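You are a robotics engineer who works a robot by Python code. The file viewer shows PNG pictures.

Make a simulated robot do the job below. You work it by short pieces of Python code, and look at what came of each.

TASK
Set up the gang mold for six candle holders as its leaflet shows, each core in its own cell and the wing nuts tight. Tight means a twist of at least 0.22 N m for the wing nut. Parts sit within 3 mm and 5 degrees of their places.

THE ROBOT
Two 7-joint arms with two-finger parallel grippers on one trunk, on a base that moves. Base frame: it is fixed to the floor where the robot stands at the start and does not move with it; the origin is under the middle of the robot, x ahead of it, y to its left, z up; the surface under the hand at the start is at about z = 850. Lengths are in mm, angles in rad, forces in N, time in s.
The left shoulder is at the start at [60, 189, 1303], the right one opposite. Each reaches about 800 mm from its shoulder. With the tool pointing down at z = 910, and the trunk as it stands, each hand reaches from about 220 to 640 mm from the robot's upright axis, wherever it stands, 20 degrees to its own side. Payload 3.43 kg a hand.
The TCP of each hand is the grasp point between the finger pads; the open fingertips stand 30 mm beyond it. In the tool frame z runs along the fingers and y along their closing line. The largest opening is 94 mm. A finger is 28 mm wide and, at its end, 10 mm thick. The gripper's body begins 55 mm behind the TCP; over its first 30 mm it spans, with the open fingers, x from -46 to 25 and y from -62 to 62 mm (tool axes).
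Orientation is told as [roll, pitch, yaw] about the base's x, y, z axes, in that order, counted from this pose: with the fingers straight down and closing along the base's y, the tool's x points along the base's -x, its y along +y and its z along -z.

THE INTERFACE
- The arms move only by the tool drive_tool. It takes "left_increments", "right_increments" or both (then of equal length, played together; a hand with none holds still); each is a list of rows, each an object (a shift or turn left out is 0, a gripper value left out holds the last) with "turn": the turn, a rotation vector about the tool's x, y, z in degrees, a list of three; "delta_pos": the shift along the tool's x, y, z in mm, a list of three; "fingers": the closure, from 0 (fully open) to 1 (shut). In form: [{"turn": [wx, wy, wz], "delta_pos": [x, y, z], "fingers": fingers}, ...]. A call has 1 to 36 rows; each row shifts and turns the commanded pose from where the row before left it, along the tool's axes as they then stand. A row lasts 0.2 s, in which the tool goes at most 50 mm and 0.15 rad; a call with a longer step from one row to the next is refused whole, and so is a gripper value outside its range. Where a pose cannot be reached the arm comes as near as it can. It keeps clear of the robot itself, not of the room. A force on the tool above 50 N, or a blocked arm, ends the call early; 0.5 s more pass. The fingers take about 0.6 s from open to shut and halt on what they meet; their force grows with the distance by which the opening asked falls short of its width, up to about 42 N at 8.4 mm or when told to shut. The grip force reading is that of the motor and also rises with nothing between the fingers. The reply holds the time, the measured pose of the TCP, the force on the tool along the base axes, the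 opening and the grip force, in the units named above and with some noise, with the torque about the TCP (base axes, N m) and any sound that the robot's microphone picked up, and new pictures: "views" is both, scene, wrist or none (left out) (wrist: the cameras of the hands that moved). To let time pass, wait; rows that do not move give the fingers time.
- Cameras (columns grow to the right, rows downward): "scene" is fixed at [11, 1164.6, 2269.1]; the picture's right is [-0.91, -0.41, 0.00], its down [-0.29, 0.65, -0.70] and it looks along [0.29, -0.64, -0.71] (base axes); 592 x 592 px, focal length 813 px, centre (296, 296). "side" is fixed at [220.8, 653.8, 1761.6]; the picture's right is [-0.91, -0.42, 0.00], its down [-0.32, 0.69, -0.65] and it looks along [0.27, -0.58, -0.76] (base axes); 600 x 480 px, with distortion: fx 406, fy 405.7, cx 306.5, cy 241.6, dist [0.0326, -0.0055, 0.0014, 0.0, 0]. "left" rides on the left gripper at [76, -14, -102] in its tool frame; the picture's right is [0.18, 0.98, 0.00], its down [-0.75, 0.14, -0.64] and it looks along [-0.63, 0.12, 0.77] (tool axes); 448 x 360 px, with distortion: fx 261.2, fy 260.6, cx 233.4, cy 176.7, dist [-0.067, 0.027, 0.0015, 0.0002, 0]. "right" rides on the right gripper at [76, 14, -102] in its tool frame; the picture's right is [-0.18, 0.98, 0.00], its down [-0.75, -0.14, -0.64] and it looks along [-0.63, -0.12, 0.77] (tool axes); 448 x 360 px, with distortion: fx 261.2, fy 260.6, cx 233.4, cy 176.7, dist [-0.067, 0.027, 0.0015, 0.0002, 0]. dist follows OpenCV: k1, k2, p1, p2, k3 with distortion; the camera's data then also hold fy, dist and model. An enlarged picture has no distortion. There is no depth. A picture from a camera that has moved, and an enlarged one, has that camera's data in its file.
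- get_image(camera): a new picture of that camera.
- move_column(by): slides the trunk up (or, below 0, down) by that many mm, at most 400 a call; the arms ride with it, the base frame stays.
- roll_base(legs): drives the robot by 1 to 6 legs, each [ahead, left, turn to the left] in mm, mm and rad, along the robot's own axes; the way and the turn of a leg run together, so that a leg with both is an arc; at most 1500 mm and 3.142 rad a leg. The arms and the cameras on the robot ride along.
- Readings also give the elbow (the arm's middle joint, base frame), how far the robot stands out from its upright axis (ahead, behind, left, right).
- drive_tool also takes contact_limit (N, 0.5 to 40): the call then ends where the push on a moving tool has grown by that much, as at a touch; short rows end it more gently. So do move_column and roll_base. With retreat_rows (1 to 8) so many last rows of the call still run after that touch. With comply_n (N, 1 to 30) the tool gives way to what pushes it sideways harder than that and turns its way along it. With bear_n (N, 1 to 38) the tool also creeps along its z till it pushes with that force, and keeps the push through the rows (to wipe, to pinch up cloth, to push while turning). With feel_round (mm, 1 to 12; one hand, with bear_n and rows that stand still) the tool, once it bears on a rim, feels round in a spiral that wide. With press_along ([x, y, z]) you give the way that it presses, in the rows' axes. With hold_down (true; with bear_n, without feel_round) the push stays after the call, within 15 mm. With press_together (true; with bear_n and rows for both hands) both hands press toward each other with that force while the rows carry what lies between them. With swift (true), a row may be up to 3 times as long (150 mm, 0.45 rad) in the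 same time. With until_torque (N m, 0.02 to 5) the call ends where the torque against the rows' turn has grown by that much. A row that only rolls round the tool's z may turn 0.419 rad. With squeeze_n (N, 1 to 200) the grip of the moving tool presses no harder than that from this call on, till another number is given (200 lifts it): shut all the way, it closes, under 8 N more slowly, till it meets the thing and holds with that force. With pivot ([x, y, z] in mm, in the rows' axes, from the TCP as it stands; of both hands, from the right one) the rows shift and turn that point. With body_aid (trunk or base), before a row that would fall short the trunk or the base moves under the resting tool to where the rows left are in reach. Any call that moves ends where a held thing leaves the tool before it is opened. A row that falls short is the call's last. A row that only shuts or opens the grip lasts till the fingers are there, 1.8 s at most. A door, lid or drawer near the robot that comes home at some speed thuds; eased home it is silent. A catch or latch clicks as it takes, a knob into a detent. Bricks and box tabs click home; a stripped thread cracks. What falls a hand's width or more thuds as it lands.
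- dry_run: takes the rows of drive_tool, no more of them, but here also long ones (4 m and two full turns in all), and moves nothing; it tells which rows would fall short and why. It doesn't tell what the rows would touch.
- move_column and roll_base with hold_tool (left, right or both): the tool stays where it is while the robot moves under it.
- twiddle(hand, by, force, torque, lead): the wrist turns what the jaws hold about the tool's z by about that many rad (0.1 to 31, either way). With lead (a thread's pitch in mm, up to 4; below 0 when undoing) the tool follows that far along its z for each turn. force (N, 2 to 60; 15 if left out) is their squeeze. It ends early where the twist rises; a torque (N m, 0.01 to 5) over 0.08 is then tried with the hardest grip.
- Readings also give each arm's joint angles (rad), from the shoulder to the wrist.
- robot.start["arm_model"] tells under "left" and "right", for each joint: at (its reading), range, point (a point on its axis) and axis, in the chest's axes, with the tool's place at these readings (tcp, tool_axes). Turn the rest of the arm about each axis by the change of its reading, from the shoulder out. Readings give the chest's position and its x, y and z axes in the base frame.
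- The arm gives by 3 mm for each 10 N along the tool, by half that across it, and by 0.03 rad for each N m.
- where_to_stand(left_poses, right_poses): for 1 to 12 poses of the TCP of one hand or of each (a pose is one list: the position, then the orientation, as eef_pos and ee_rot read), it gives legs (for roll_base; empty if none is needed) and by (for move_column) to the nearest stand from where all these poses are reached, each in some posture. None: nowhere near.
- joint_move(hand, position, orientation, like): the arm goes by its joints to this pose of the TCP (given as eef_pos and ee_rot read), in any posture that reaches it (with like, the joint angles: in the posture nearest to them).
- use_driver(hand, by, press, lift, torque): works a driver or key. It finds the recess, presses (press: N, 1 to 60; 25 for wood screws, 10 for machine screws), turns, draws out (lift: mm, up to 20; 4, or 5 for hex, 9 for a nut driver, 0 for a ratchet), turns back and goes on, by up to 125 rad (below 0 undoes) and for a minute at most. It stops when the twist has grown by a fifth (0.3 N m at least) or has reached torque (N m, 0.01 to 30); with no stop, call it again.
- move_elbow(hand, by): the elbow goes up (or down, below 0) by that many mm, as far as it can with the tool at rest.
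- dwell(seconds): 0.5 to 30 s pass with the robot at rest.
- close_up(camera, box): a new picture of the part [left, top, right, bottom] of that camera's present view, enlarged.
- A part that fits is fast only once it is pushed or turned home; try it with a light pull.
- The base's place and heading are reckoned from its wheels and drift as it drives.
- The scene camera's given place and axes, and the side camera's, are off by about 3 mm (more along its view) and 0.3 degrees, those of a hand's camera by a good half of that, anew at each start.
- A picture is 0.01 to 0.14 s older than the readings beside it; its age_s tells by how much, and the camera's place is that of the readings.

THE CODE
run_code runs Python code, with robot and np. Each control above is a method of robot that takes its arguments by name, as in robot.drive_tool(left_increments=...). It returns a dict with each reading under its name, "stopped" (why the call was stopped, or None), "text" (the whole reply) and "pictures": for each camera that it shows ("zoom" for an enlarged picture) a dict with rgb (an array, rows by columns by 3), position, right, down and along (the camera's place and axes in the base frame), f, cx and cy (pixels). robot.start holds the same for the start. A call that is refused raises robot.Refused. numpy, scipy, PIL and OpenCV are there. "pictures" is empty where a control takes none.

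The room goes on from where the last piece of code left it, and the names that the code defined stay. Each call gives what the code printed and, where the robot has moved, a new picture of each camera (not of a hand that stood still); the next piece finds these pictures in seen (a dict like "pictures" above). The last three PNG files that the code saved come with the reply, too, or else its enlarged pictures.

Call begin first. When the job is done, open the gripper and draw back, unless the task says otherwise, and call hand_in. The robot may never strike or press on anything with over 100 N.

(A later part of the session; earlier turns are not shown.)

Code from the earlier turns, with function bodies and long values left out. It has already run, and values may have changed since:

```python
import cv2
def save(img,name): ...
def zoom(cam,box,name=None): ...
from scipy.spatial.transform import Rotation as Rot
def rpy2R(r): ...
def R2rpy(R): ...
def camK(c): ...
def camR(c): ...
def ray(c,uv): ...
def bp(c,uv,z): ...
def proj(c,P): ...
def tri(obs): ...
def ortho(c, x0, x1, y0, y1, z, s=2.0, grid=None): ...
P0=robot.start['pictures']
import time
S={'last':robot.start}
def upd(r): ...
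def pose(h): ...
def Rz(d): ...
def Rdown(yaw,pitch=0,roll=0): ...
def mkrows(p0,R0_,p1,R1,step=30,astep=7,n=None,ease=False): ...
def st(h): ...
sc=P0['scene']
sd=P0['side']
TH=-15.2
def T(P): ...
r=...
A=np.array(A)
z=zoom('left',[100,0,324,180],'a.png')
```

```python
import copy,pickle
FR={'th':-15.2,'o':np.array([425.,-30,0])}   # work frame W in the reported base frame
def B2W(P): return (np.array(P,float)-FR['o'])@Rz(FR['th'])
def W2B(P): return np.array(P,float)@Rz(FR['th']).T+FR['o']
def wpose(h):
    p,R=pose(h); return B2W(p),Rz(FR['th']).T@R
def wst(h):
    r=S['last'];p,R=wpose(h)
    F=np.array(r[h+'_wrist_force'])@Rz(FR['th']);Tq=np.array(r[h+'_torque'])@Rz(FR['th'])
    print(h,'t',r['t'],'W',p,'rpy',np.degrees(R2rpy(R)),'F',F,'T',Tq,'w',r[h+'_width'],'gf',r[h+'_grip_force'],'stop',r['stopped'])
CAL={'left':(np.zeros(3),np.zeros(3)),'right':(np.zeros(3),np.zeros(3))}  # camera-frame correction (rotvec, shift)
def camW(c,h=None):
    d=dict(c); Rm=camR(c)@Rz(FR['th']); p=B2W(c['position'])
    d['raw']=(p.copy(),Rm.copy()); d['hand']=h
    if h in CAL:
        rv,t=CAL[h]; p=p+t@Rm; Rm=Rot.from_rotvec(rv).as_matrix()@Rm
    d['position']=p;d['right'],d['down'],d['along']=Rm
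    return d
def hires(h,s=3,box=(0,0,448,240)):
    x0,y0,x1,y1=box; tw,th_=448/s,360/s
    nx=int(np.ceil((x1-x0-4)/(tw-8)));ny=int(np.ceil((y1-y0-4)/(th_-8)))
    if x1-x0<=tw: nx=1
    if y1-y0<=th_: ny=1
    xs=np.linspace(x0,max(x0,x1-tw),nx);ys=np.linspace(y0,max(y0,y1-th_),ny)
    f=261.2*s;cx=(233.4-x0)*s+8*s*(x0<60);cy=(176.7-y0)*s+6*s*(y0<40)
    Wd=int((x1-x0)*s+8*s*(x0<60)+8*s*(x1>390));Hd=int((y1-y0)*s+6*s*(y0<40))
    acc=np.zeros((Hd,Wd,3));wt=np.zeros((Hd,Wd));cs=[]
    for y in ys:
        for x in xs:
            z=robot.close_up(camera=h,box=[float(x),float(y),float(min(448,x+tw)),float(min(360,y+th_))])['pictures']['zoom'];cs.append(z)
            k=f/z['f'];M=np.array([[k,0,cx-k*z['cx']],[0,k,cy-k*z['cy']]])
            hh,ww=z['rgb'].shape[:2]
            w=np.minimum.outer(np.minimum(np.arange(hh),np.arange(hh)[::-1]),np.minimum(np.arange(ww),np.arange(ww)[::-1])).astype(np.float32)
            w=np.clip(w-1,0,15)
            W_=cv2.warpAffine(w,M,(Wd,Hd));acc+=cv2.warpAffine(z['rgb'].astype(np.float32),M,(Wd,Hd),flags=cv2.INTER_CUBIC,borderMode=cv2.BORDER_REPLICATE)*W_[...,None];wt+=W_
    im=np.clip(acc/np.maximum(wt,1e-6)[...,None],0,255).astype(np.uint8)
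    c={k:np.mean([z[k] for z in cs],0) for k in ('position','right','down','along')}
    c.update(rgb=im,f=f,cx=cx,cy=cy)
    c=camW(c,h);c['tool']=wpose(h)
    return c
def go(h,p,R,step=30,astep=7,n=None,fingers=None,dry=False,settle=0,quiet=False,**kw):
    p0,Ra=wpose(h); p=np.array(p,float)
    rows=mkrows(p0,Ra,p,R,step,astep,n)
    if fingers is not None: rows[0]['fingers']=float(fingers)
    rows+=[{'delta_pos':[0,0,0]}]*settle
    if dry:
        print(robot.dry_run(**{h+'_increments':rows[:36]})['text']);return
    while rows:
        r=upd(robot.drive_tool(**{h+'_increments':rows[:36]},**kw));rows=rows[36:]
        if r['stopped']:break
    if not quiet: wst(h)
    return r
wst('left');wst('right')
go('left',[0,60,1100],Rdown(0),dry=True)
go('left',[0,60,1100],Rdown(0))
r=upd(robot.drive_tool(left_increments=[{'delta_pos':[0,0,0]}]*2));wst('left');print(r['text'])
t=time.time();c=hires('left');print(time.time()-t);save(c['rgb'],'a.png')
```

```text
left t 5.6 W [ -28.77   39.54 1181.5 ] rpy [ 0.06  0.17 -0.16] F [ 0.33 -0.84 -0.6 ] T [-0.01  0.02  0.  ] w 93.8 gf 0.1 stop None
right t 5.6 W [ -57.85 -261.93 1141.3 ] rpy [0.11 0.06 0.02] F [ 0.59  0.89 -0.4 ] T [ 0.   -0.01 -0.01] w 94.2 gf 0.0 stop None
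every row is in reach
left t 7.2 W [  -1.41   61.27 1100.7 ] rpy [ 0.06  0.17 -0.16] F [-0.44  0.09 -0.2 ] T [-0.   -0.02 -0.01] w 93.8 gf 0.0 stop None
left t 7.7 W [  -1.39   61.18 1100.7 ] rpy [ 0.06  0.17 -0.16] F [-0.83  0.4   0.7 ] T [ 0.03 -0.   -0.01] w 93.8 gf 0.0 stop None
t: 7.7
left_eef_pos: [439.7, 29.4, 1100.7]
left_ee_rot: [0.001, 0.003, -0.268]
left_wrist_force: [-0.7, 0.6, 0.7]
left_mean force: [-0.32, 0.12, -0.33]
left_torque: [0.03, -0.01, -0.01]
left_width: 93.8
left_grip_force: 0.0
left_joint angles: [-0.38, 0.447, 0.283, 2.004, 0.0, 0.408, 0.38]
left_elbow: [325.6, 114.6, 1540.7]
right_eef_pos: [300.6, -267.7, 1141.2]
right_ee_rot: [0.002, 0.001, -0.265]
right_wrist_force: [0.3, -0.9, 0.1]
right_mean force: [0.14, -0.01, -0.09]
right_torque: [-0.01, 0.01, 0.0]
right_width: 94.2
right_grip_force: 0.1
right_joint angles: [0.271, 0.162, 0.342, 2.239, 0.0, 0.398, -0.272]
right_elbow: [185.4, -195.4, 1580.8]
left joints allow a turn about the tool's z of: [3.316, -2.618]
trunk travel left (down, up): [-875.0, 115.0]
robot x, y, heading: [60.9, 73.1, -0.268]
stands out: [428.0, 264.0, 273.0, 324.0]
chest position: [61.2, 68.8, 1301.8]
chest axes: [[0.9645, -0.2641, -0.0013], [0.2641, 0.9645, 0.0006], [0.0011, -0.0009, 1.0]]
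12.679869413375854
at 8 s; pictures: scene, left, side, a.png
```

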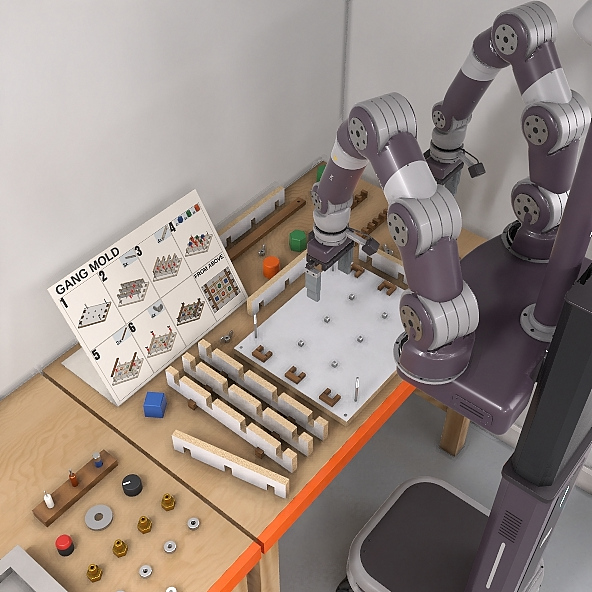

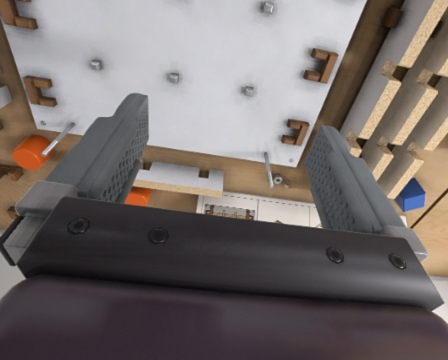

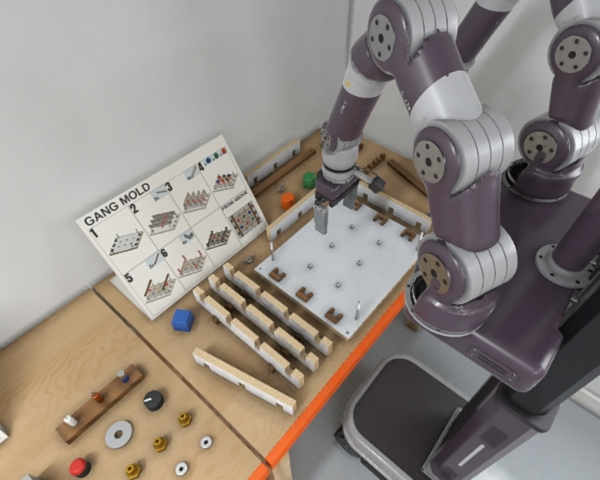

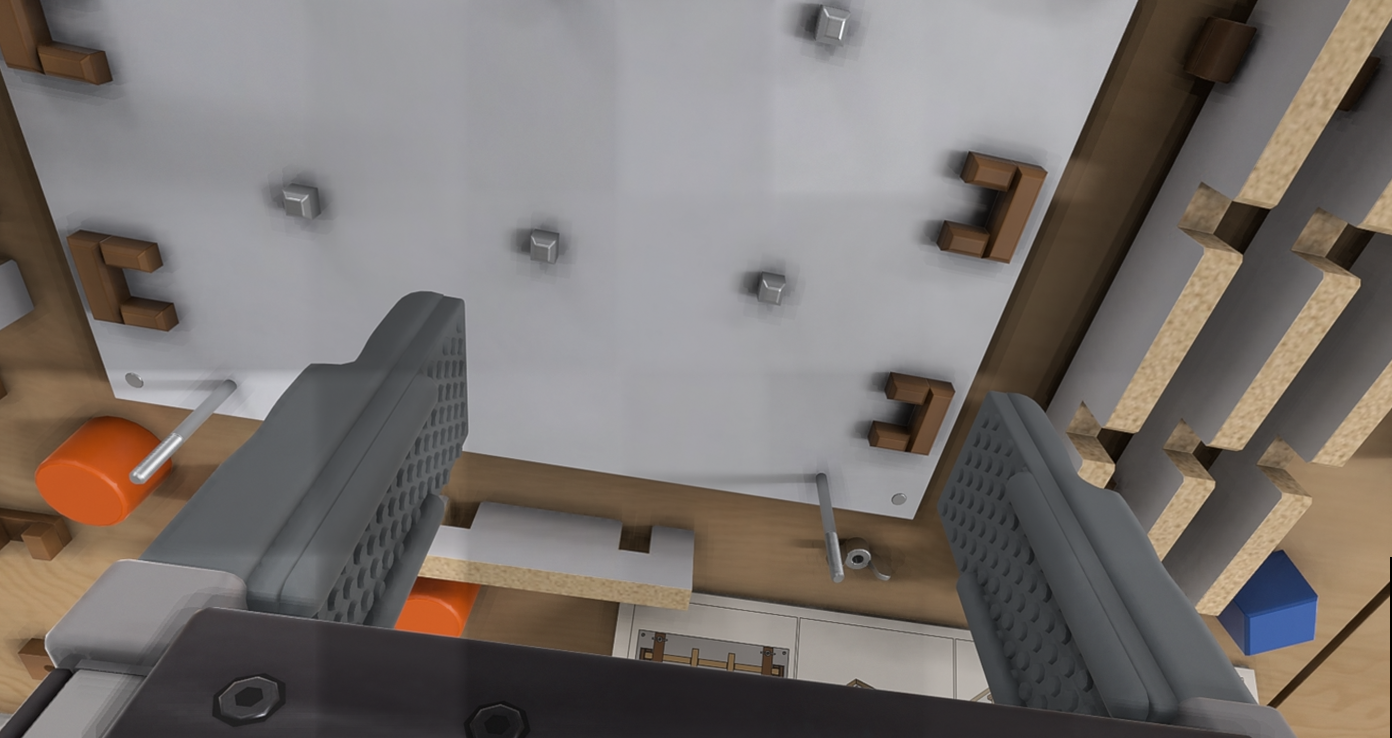

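```python
zs=[]
for box in ([0,60,149,180],[0,120,149,240],[100,120,249,240]):
    t=time.time();z=robot.close_up(camera='left',box=box)['pictures']['zoom'];zs.append(z)
    print(time.time()-t,z['rgb'].shape,{k:(np.round(v,4).tolist()) for k,v in z.items() if k!='rgb'})
save(np.hstack([z['rgb'][:350] for z in zs]),'a.png')
np.set_printoptions(precision=2)
for d in ([0.5,0,0],[0.5,0,0],[0.5,0,0],[-0.5,0,0],[-0.5,0,0],[-0.5,0,0],[0,.5,0],[0,.5,0],[0,-.5,0],[0,-.5,0]):
    r=upd(robot.drive_tool(left_increments=[{'delta_pos':d}]));wst('left')
for d in ([0,0,.2],[0,0,.2],[0,0,.2],[0,0,-.2],[0,0,-.2],[0,0,-.2],[0,.2,0],[0,.2,0],[0,-.2,0],[0,-.2,0]):
    r=upd(robot.drive_tool(left_increments=[{'turn':d}]));wst('left')
```

```text
1.0380504131317139 (358, 448, 3) {'position': [362.3, 34.4, 1201.9], 'right': [0.0825, 0.9966, 0.0025], 'down': [0.764, -0.0649, 0.6419], 'along': [0.6399, -0.0511, -0.7668], 'f': 736.6, 'cx': 687.6, 'cy': 347.3, 'age_s': 0.018}
0.8686158657073975 (358, 448, 3) {'position': [362.3, 34.4, 1201.9], 'right': [0.0825, 0.9966, 0.0025], 'down': [0.764, -0.0649, 0.6419], 'along': [0.6399, -0.0511, -0.7668], 'f': 739.8, 'cx': 688.6, 'cy': 170.5, 'age_s': 0.018}
0.8081984519958496 (358, 448, 3) {'position': [362.3, 34.4, 1201.9], 'right': [0.0825, 0.9966, 0.0025], 'down': [0.764, -0.0649, 0.6419], 'along': [0.6399, -0.0511, -0.7668], 'f': 763.6, 'cx': 399.9, 'cy': 169.7, 'age_s': 0.018}
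left t 8.0 W [  -1.51   61.25 1100.7 ] rpy [ 0.06  0.17 -0.16] F [-0.09 -0.44 -0.1 ] T [-0.02  0.01  0.  ] w 93.8 gf 0.0 stop None
left t 8.5 W [  -2.41   62.66 1100.5 ] rpy [ 0.06  0.17 -0.16] F [ 0.36  0.2  -0.5 ] T [ 0.02 -0.03  0.  ] w 93.8 gf 0.0 stop None
left t 9.1 W [  -2.79   62.14 1100.7 ] rpy [ 0.06  0.17 -0.16] F [0.19 1.6  0.3 ] T [ 0.   -0.01  0.  ] w 93.8 gf 0.0 stop None
left t 9.4 W [  -2.59   61.78 1100.5 ] rpy [ 0.06  0.17 -0.16] F [ 0.62  0.38 -0.3 ] T [ 0.02  0.01 -0.02] w 93.8 gf 0.0 stop None
left t 9.8 W [  -2.11   61.91 1100.7 ] rpy [ 0.06  0.17 -0.16] F [ 0.1   0.03 -1.  ] T [ 0.01 -0.02 -0.01] w 93.8 gf 0.0 stop None
left t 10.3 W [  -1.91   61.55 1100.8 ] rpy [ 0.06  0.17 -0.16] F [-0.05  0.19  0.6 ] T [ 0.01 -0.02 -0.04] w 93.8 gf 0.0 stop None
left t 10.8 W [  -1.45   61.78 1101.1 ] rpy [ 0.06  0.17 -0.16] F [-0.1   0.39  0.5 ] T [ 0.01 -0.01  0.03] w 93.8 gf 0.1 stop None
left t 11.3 W [  -2.04   63.18 1101.7 ] rpy [ 0.06  0.17 -0.16] F [-0.14 -0.25 -0.4 ] T [0.02 0.01 0.  ] w 93.8 gf 0.0 stop None
left t 11.6 W [  -2.04   63.18 1101.7 ] rpy [ 0.06  0.17 -0.16] F [-0.18  0.68 -0.5 ] T [ 0.   -0.01  0.02] w 93.8 gf 0.0 stop None
left t 12.3 W [  -3.23   62.23 1101.6 ] rpy [ 0.06  0.17 -0.16] F [-0.48 -1.27 -0.5 ] T [ 0.04 -0.01  0.01] w 93.8 gf 0.1 stop None
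left t 12.5 W [  -3.11   62.16 1101.5 ] rpy [ 0.06  0.17 -0.16] F [ 0.23  0.68 -0.8 ] T [-0.02 -0.04  0.05] w 93.8 gf 0.2 stop None
left t 13.2 W [  -3.03   61.87 1102.  ] rpy [ 0.06  0.17 -0.16] F [-0.47 -0.54 -0.8 ] T [0.02 0.01 0.02] w 93.8 gf 0.0 stop None
left t 13.6 W [  -2.37   61.74 1101.8 ] rpy [ 0.11  0.23 -0.56] F [0.07 0.12 0.3 ] T [ 0.01 -0.01  0.03] w 93.8 gf 0.1 stop None
left t 13.8 W [  -2.25   61.67 1101.8 ] rpy [ 0.11  0.23 -0.67] F [0.68 0.18 0.9 ] T [ 0.03 -0.   -0.04] w 93.8 gf 0.0 stop None
left t 14.2 W [  -2.65   61.25 1102.1 ] rpy [-0.17 -0.11 -0.16] F [ 0.07  0.12 -0.5 ] T [ 0.02 -0.01  0.03] w 93.8 gf 0.1 stop None
left t 14.5 W [  -2.29   61.45 1101.3 ] rpy [-0.29 -0.11 -0.1 ] F [-0.02 -0.32  0.6 ] T [ 0.   -0.01  0.02] w 93.8 gf 0.0 stop None
left t 14.8 W [  -2.19   61.48 1101.3 ] rpy [-0.29 -0.11 -0.1 ] F [-0.56  0.16  0.2 ] T [ 0.01 -0.02 -0.01] w 93.8 gf 0.0 stop None
left t 15.2 W [  -2.84   60.78 1100.2 ] rpy [ 0.23  0.29 -0.16] F [-0.25  0.55  0.6 ] T [ 0.01 -0.03 -0.02] w 93.8 gf 0.0 stop None
left t 15.7 W [  -2.11   61.91 1101.3 ] rpy [ 0.23  0.29 -0.27] F [ 0.13 -0.48  0.3 ] T [-0.02 -0.01  0.  ] w 93.8 gf 0.0 stop None
left t 16.2 W [  -1.68   62.24 1101.6 ] rpy [-0.17  0.   -0.27] F [0.11 0.34 0.2 ] T [-0.01 -0.04 -0.02] w 93.8 gf 0.1 stop None
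at 16 s; pictures: scene, side, a.png
```

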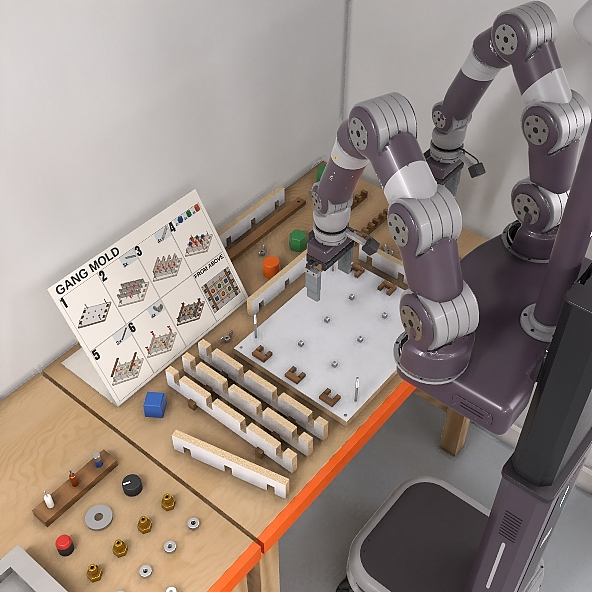

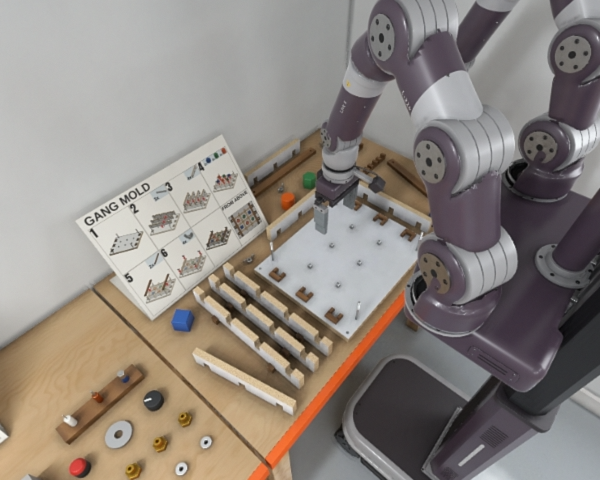

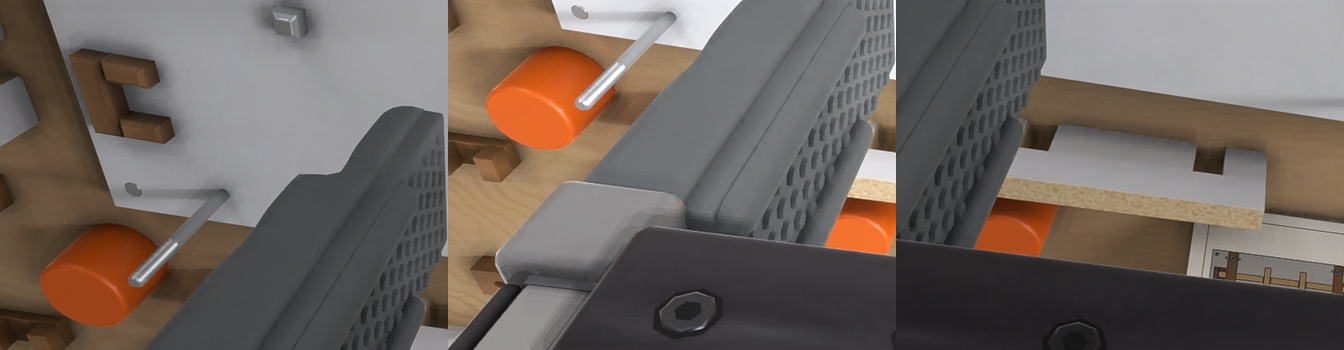

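```python
def yawof(h):
    return np.degrees(R2rpy(wpose(h)[1])[2])
def goy(h,p,yaw,step=30,astep=8,pitch=0,roll=0,**kw):
    # move with tool down; yaw is unwrapped with respect to joint 7
    p0,Ra=wpose(h);p=np.array(p,float)
    q=S['last'][h+'_joint angles'];sg=1 if h=='left' else -1
    hd=np.degrees(S['last']['robot x, y, heading'][2])-FR['th']
    ya=sg*np.degrees(q[0]+q[6])+hd; e=np.degrees(R2rpy(Ra)); y0=e[2]+360*np.round((ya-e[2])/360)
    n=kw.pop('n',None) or max(1,int(np.ceil(max(np.linalg.norm(p-p0)/step,abs(yaw-y0)/astep))))
    rows=[];pp=p0;RR=Ra
    for t in np.linspace(0,1,n+1)[1:]:
        pn=p0+(p-p0)*t
        Rn=Rdown(y0+(yaw-y0)*t)@Rot.from_rotvec(Rot.from_matrix(Rdown(y0).T@Ra).as_rotvec()*(1-t)).as_matrix()@Rot.from_rotvec(Rot.from_matrix(Rdown(0).T@Rdown(0,pitch,roll)).as_rotvec()*t).as_matrix()
        rows+=mkrows(pp,RR,pn,Rn,n=1);pp=pn;RR=Rn
    f=kw.pop('fingers',None)
    if f is not None: rows[0]['fingers']=float(f)
    rows+=[{'delta_pos':[0,0,0]}]*kw.pop('settle',1)
    quiet=kw.pop('quiet',False);chk=kw.pop('check',True)
    if kw.pop('dry',False):
        print(robot.dry_run(**{h+'_increments':rows[:36]})['text']);return
    while rows:
        if chk:
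            tx=robot.dry_run(**{h+'_increments':rows[:36]})['text']
            if 'every row is in reach' not in tx: raise RuntimeError(tx)
        r=upd(robot.drive_tool(**{h+'_increments':rows[:36]},**kw));rows=rows[36:]
        if r['stopped']:break
    if not quiet: wst(h)
    if r['stopped'] and 'contact_limit' not in kw: raise RuntimeError('stopped: '+str(r['stopped']))
    return r
V={}
V['L0']=c
def wait(t=0.5): return upd(robot.dwell(seconds=t))
for nm,p,y in (('L1',[-120,60,1080],0),('L2',[-40,130,1080],-90),('L3',[70,50,1080],-170)):
    goy('left',p,y);wait();V[nm]=hires('left');save(V[nm]['rgb'],nm+'.png')
```

```text
Traceback (most recent call last):
  File "code12", line 34, in <module>
    goy('left',p,y);wait();V[nm]=hires('left');save(V[nm]['rgb'],nm+'.png')
    ~~~^^^^^^^^^^^^
  File "code12", line 24, in goy
    if 'every row is in reach' not in tx: raise RuntimeError(tx)
                                          ^^^^^^^^^^^^^^^^^^^^^^
RuntimeError: left hand would fall short: row 5 (row 5: the arm would meet the robot's body; short by 9.0 mm and 0.0 rad; the last pose is in reach with the trunk moved by -50.0 mm; with body_aid the robot looks for a place from which the rows are in reach)
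at 16 s; pictures: scene, side
```

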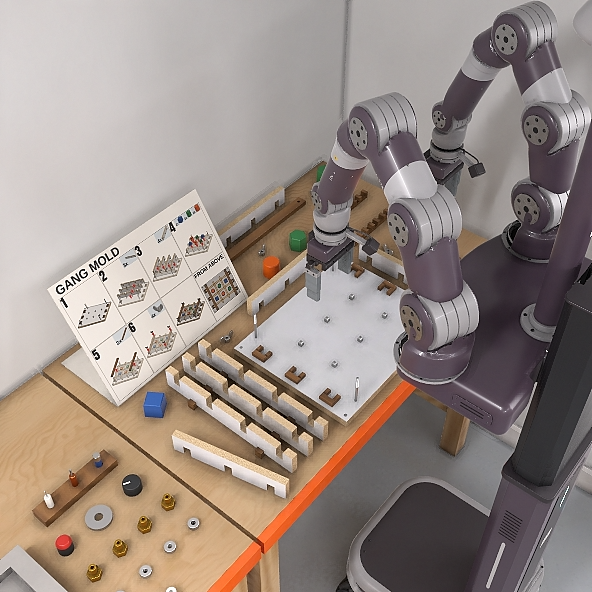

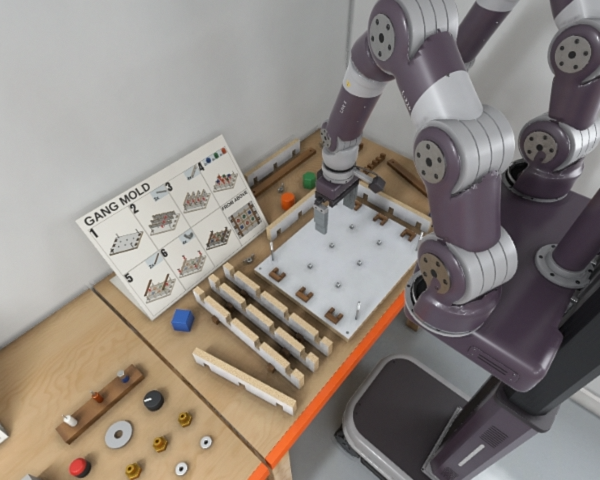

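```python
for nm,p,y in (('L1',[-95,60,1080],0),('L2',[-40,130,1080],-90),('L3',[70,50,1080],-170)):
    goy('left',p,y);wait();V[nm]=hires('left');save(V[nm]['rgb'],nm+'.png')
```

```text
left t 17.5 W [ -96.34   60.14 1079.2 ] rpy [-0.17 -0.11  0.3 ] F [-0.38 -0.52 -0.1 ] T [0.01 0.   0.01] w 93.8 gf 0.0 stop None
left t 20.9 W [ -39.44  129.9  1081.9 ] rpy [ -0.23   0.34 -90.22] F [-0.18 -0.46  0.3 ] T [-0.01  0.01 -0.02] w 93.8 gf 0.0 stop None
left t 24.0 W [  69.42   48.08 1078.2 ] rpy [   0.23    0.34 -169.88] F [ 0.19  0.05 -0.5 ] T [0.04 0.01 0.01] w 93.8 gf 0.0 stop None
at 24 s; pictures: scene, left, side, L1.png, L2.png, L3.png
```

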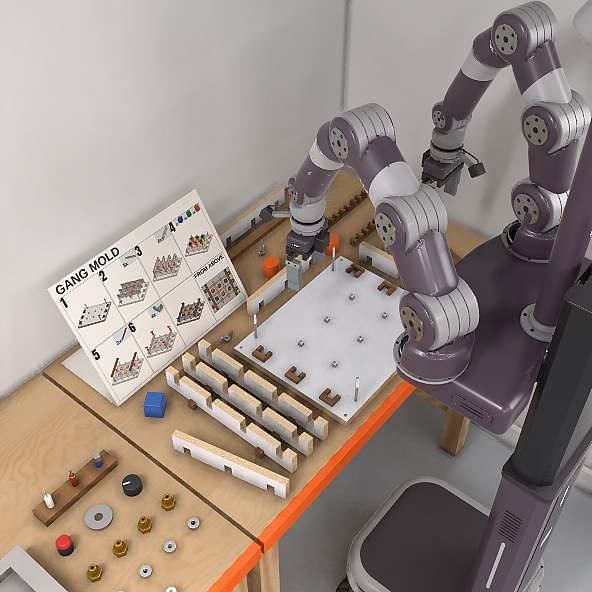

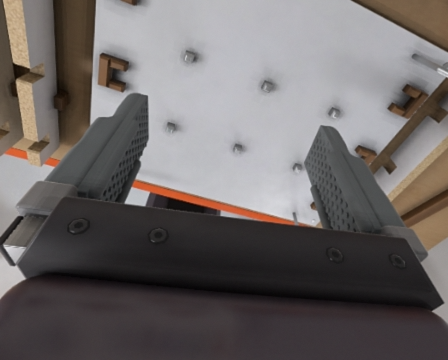

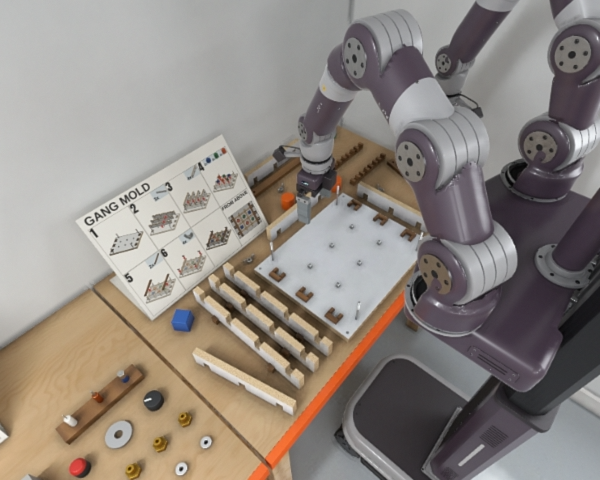

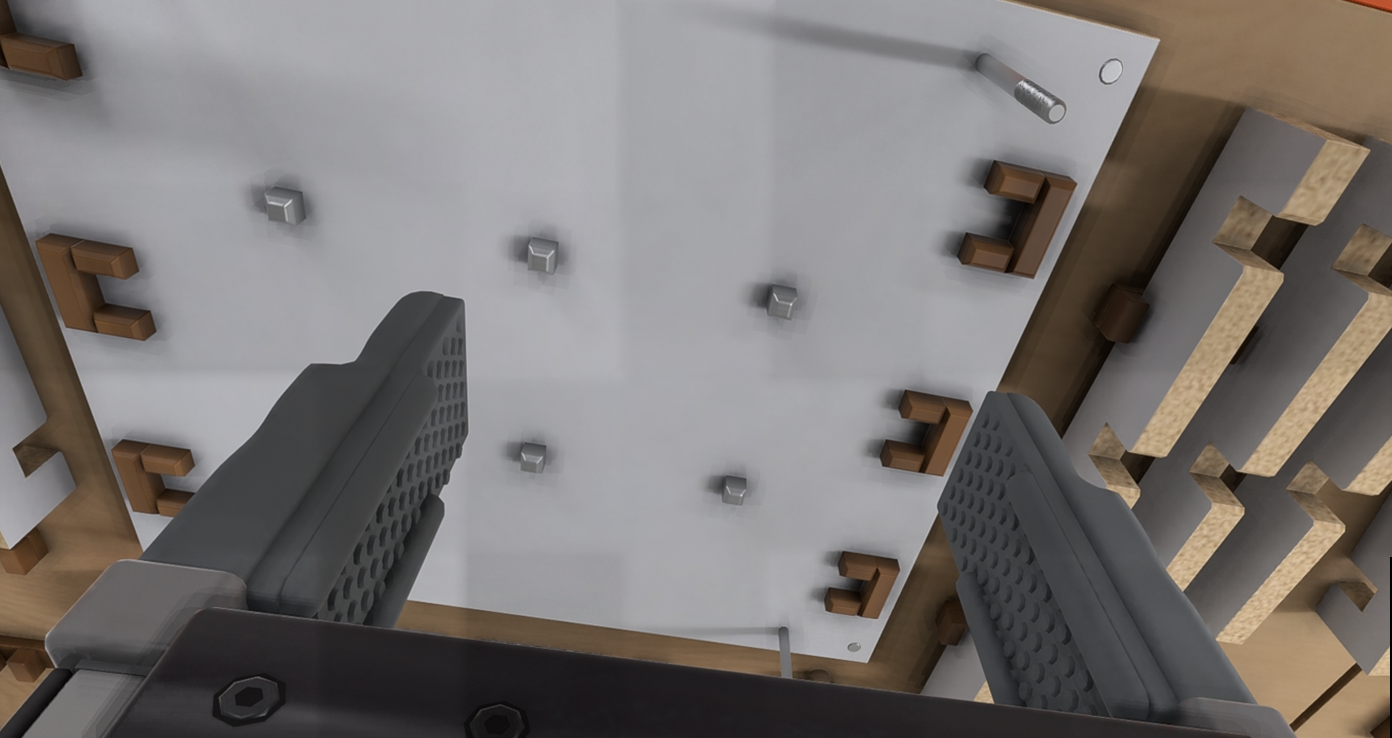

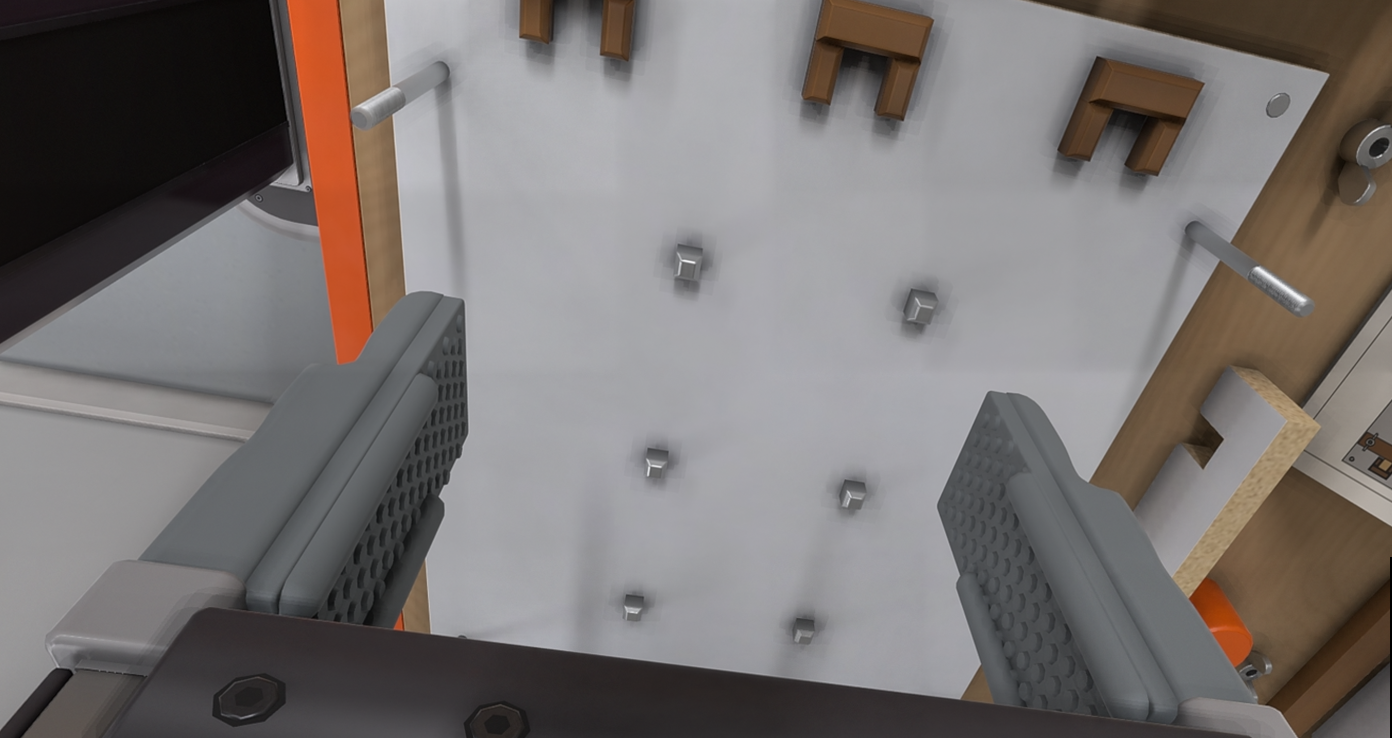

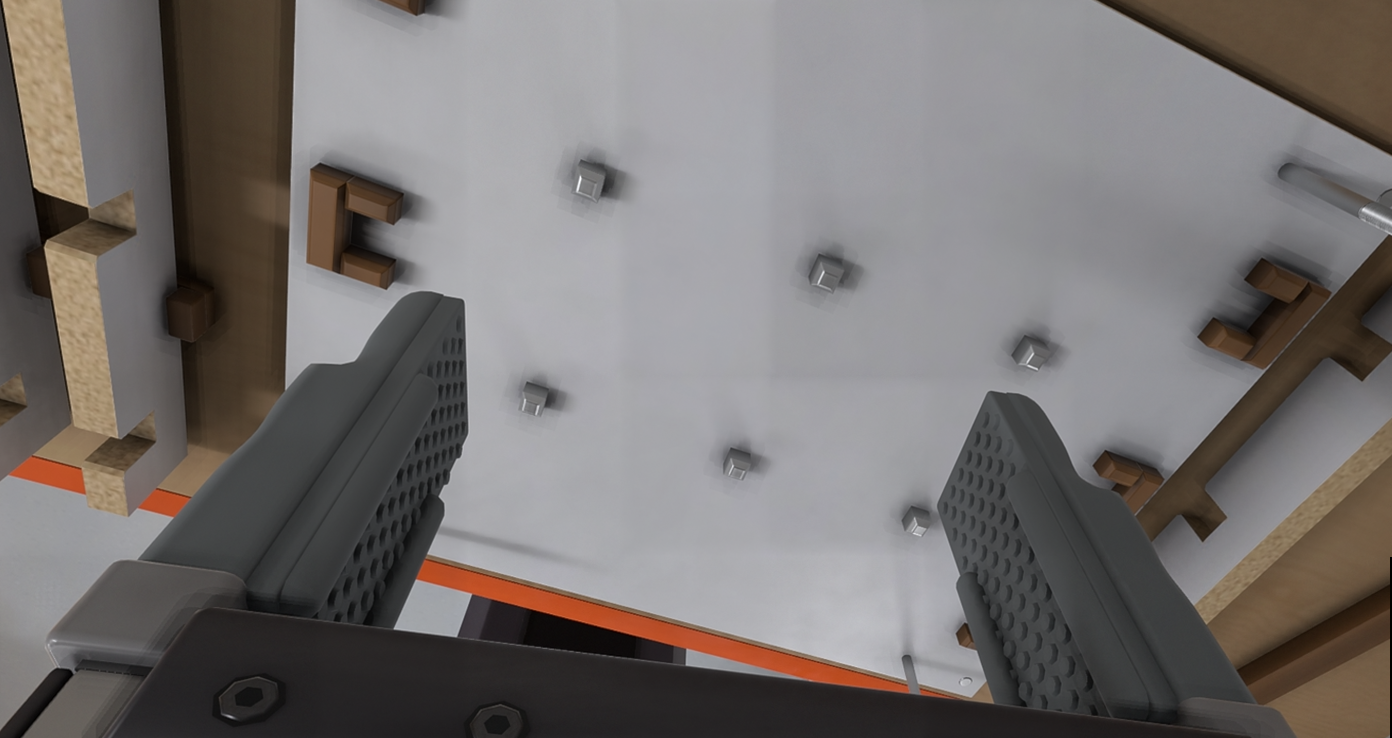

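```python
goy('left',[20,50,1080],-40)
for nm,p,y in (('L4',[0,-10,1080],90),('L5',[0,200,1110],90),('L6',[-110,330,1100],0)):
    goy('left',p,y);wait();V[nm]=hires('left');save(V[nm]['rgb'],nm+'.png')
```

```text
left t 28.3 W [  19.93   49.46 1082.7 ] rpy [  0.23   0.11 -40.15] F [-0.17 -0.15  0.1 ] T [-0.    0.04 -0.01] w 93.8 gf 0.0 stop None
left t 32.4 W [  -0.42   -7.99 1077.2 ] rpy [ 0.23  0.06 90.09] F [ 0.16  0.56 -0.3 ] T [0.04 0.01 0.  ] w 93.8 gf 0.1 stop None
left t 35.1 W [   0.57  200.05 1111.6 ] rpy [-0.11  0.06 90.09] F [-0.04 -0.22 -0.3 ] T [-0.01  0.01 -0.02] w 93.8 gf 0.1 stop None
left t 39.1 W [-112.73  328.33 1097.1 ] rpy [-0.23 -0.11  0.36] F [-0.21 -0.37  0.4 ] T [ 0.01 -0.01  0.01] w 93.8 gf 0.2 stop None
at 40 s; pictures: scene, left, side, L4.png, L5.png, L6.png
```

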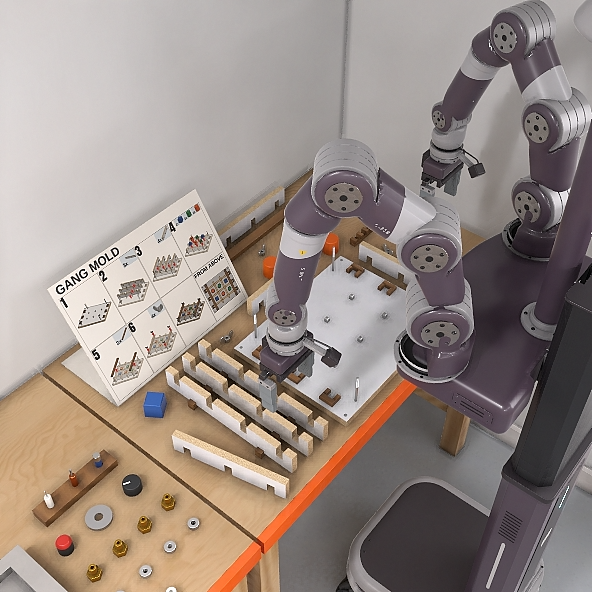

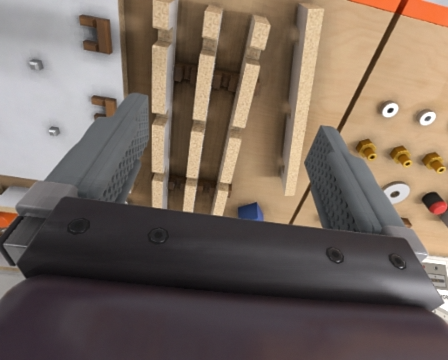

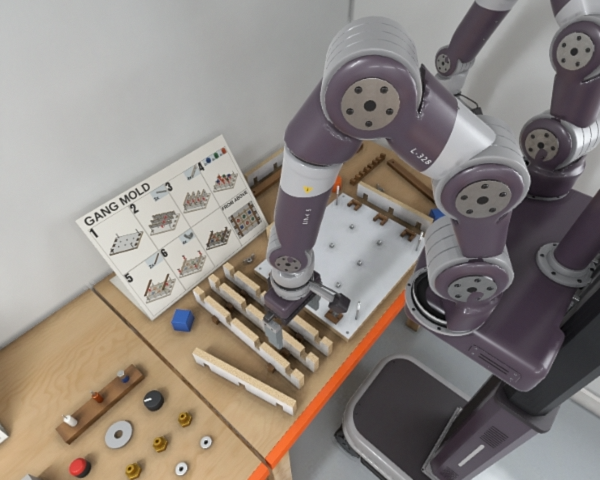

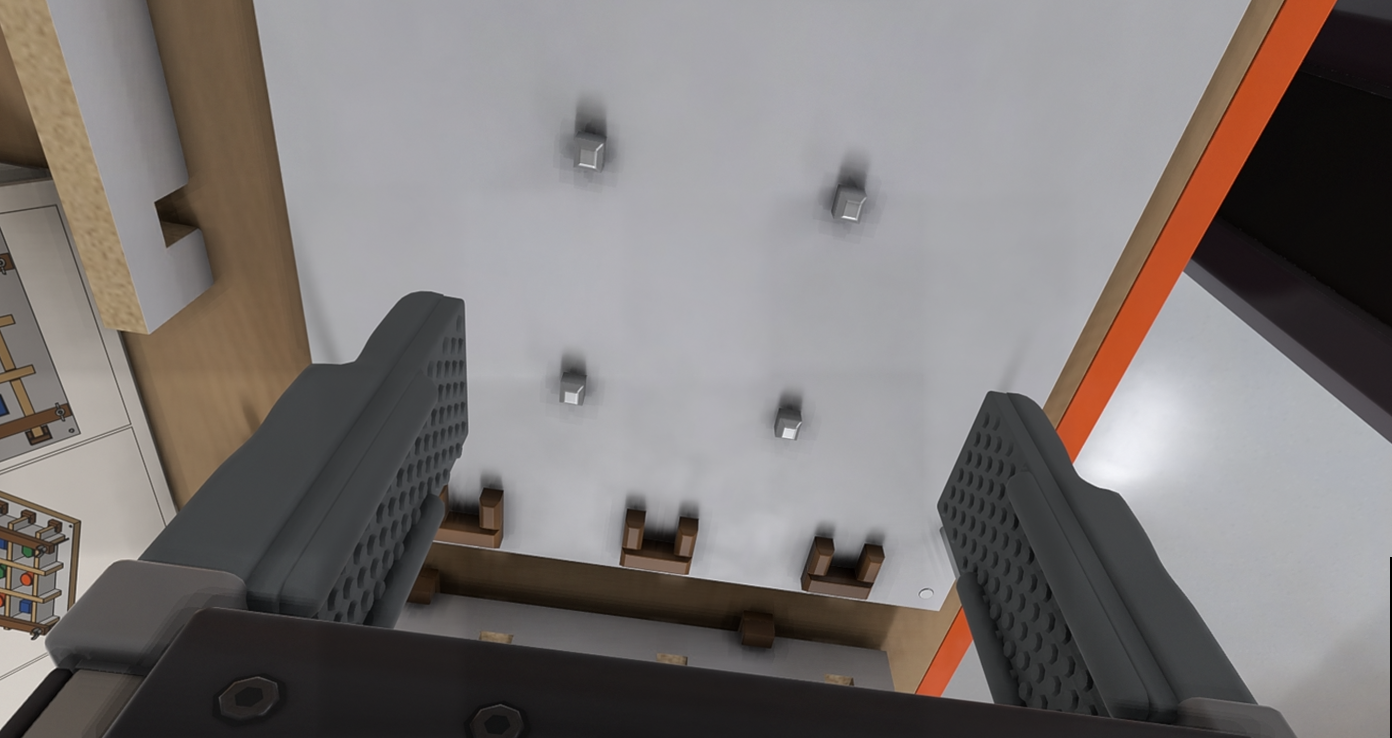

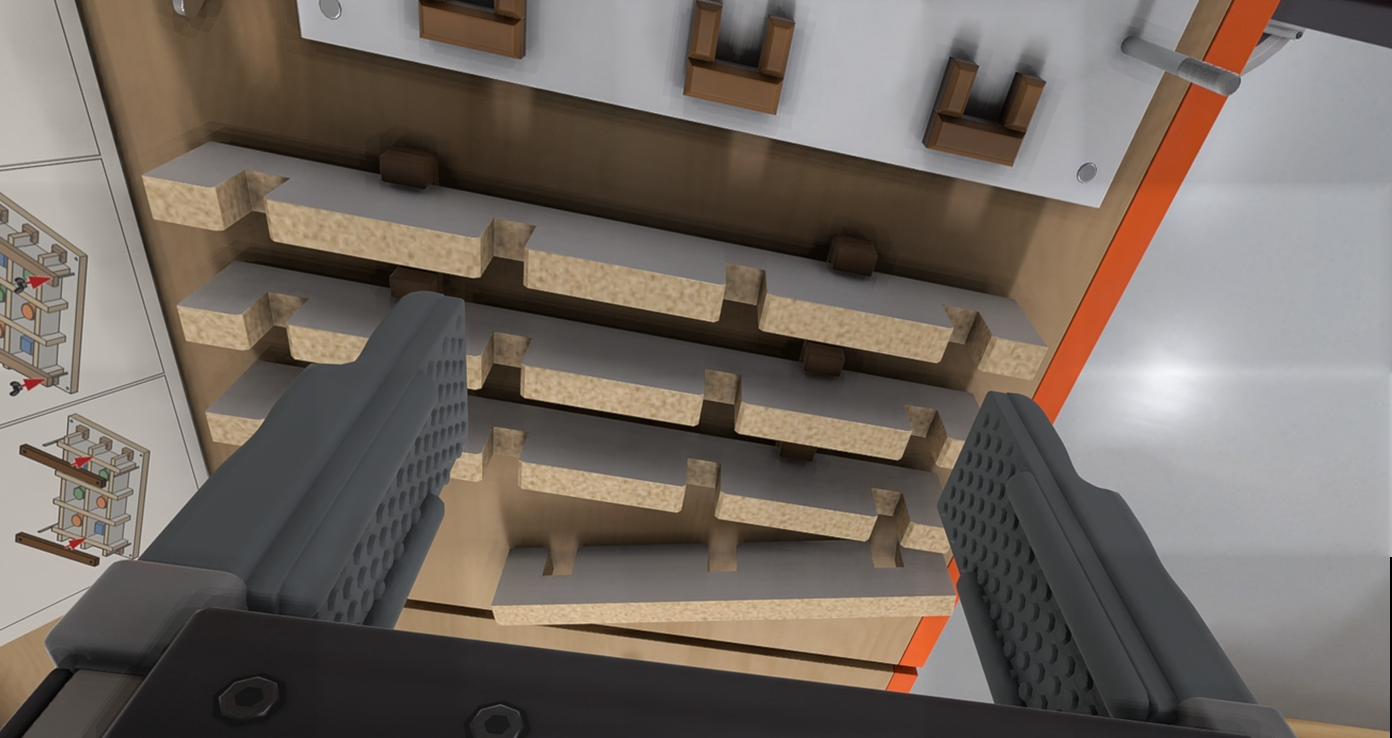

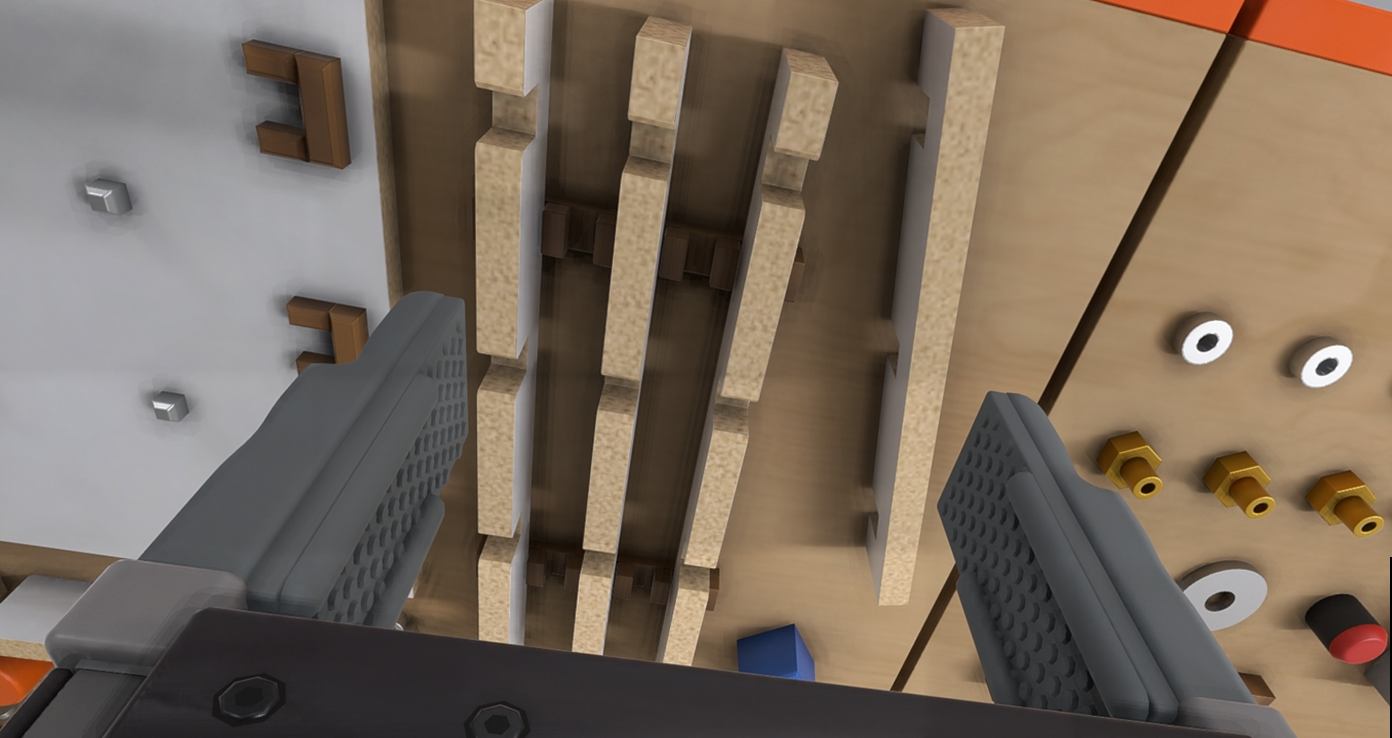

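```python
for nm,p,y in (('R1',[-90,-60,1080],0),('R2',[-40,-130,1080],90),('R3',[70,-50,1080],170)):
    goy('right',p,y);wait();V[nm]=hires('right');save(V[nm]['rgb'],nm+'.png')
```

```text
right t 42.4 W [ -91.4  -61.  1079.8] rpy [-0.    0.06  0.02] F [ 0.73 -0.01 -0.1 ] T [-0.02  0.    0.  ] w 94.2 gf 0.1 stop None
right t 45.7 W [ -38.86 -131.59 1080.2 ] rpy [ 0.29  0.06 90.03] F [ 0.16 -0.58  0.4 ] T [0.02 0.01 0.02] w 94.2 gf 0.1 stop None
right t 48.9 W [  70.13  -48.72 1079.3 ] rpy [ -0.11  -0.06 170.53] F [-0.5   0.69 -1.  ] T [0.   0.03 0.  ] w 94.2 gf 0.0 stop None
at 49 s; pictures: scene, right, side, R1.png, R2.png, R3.png
```

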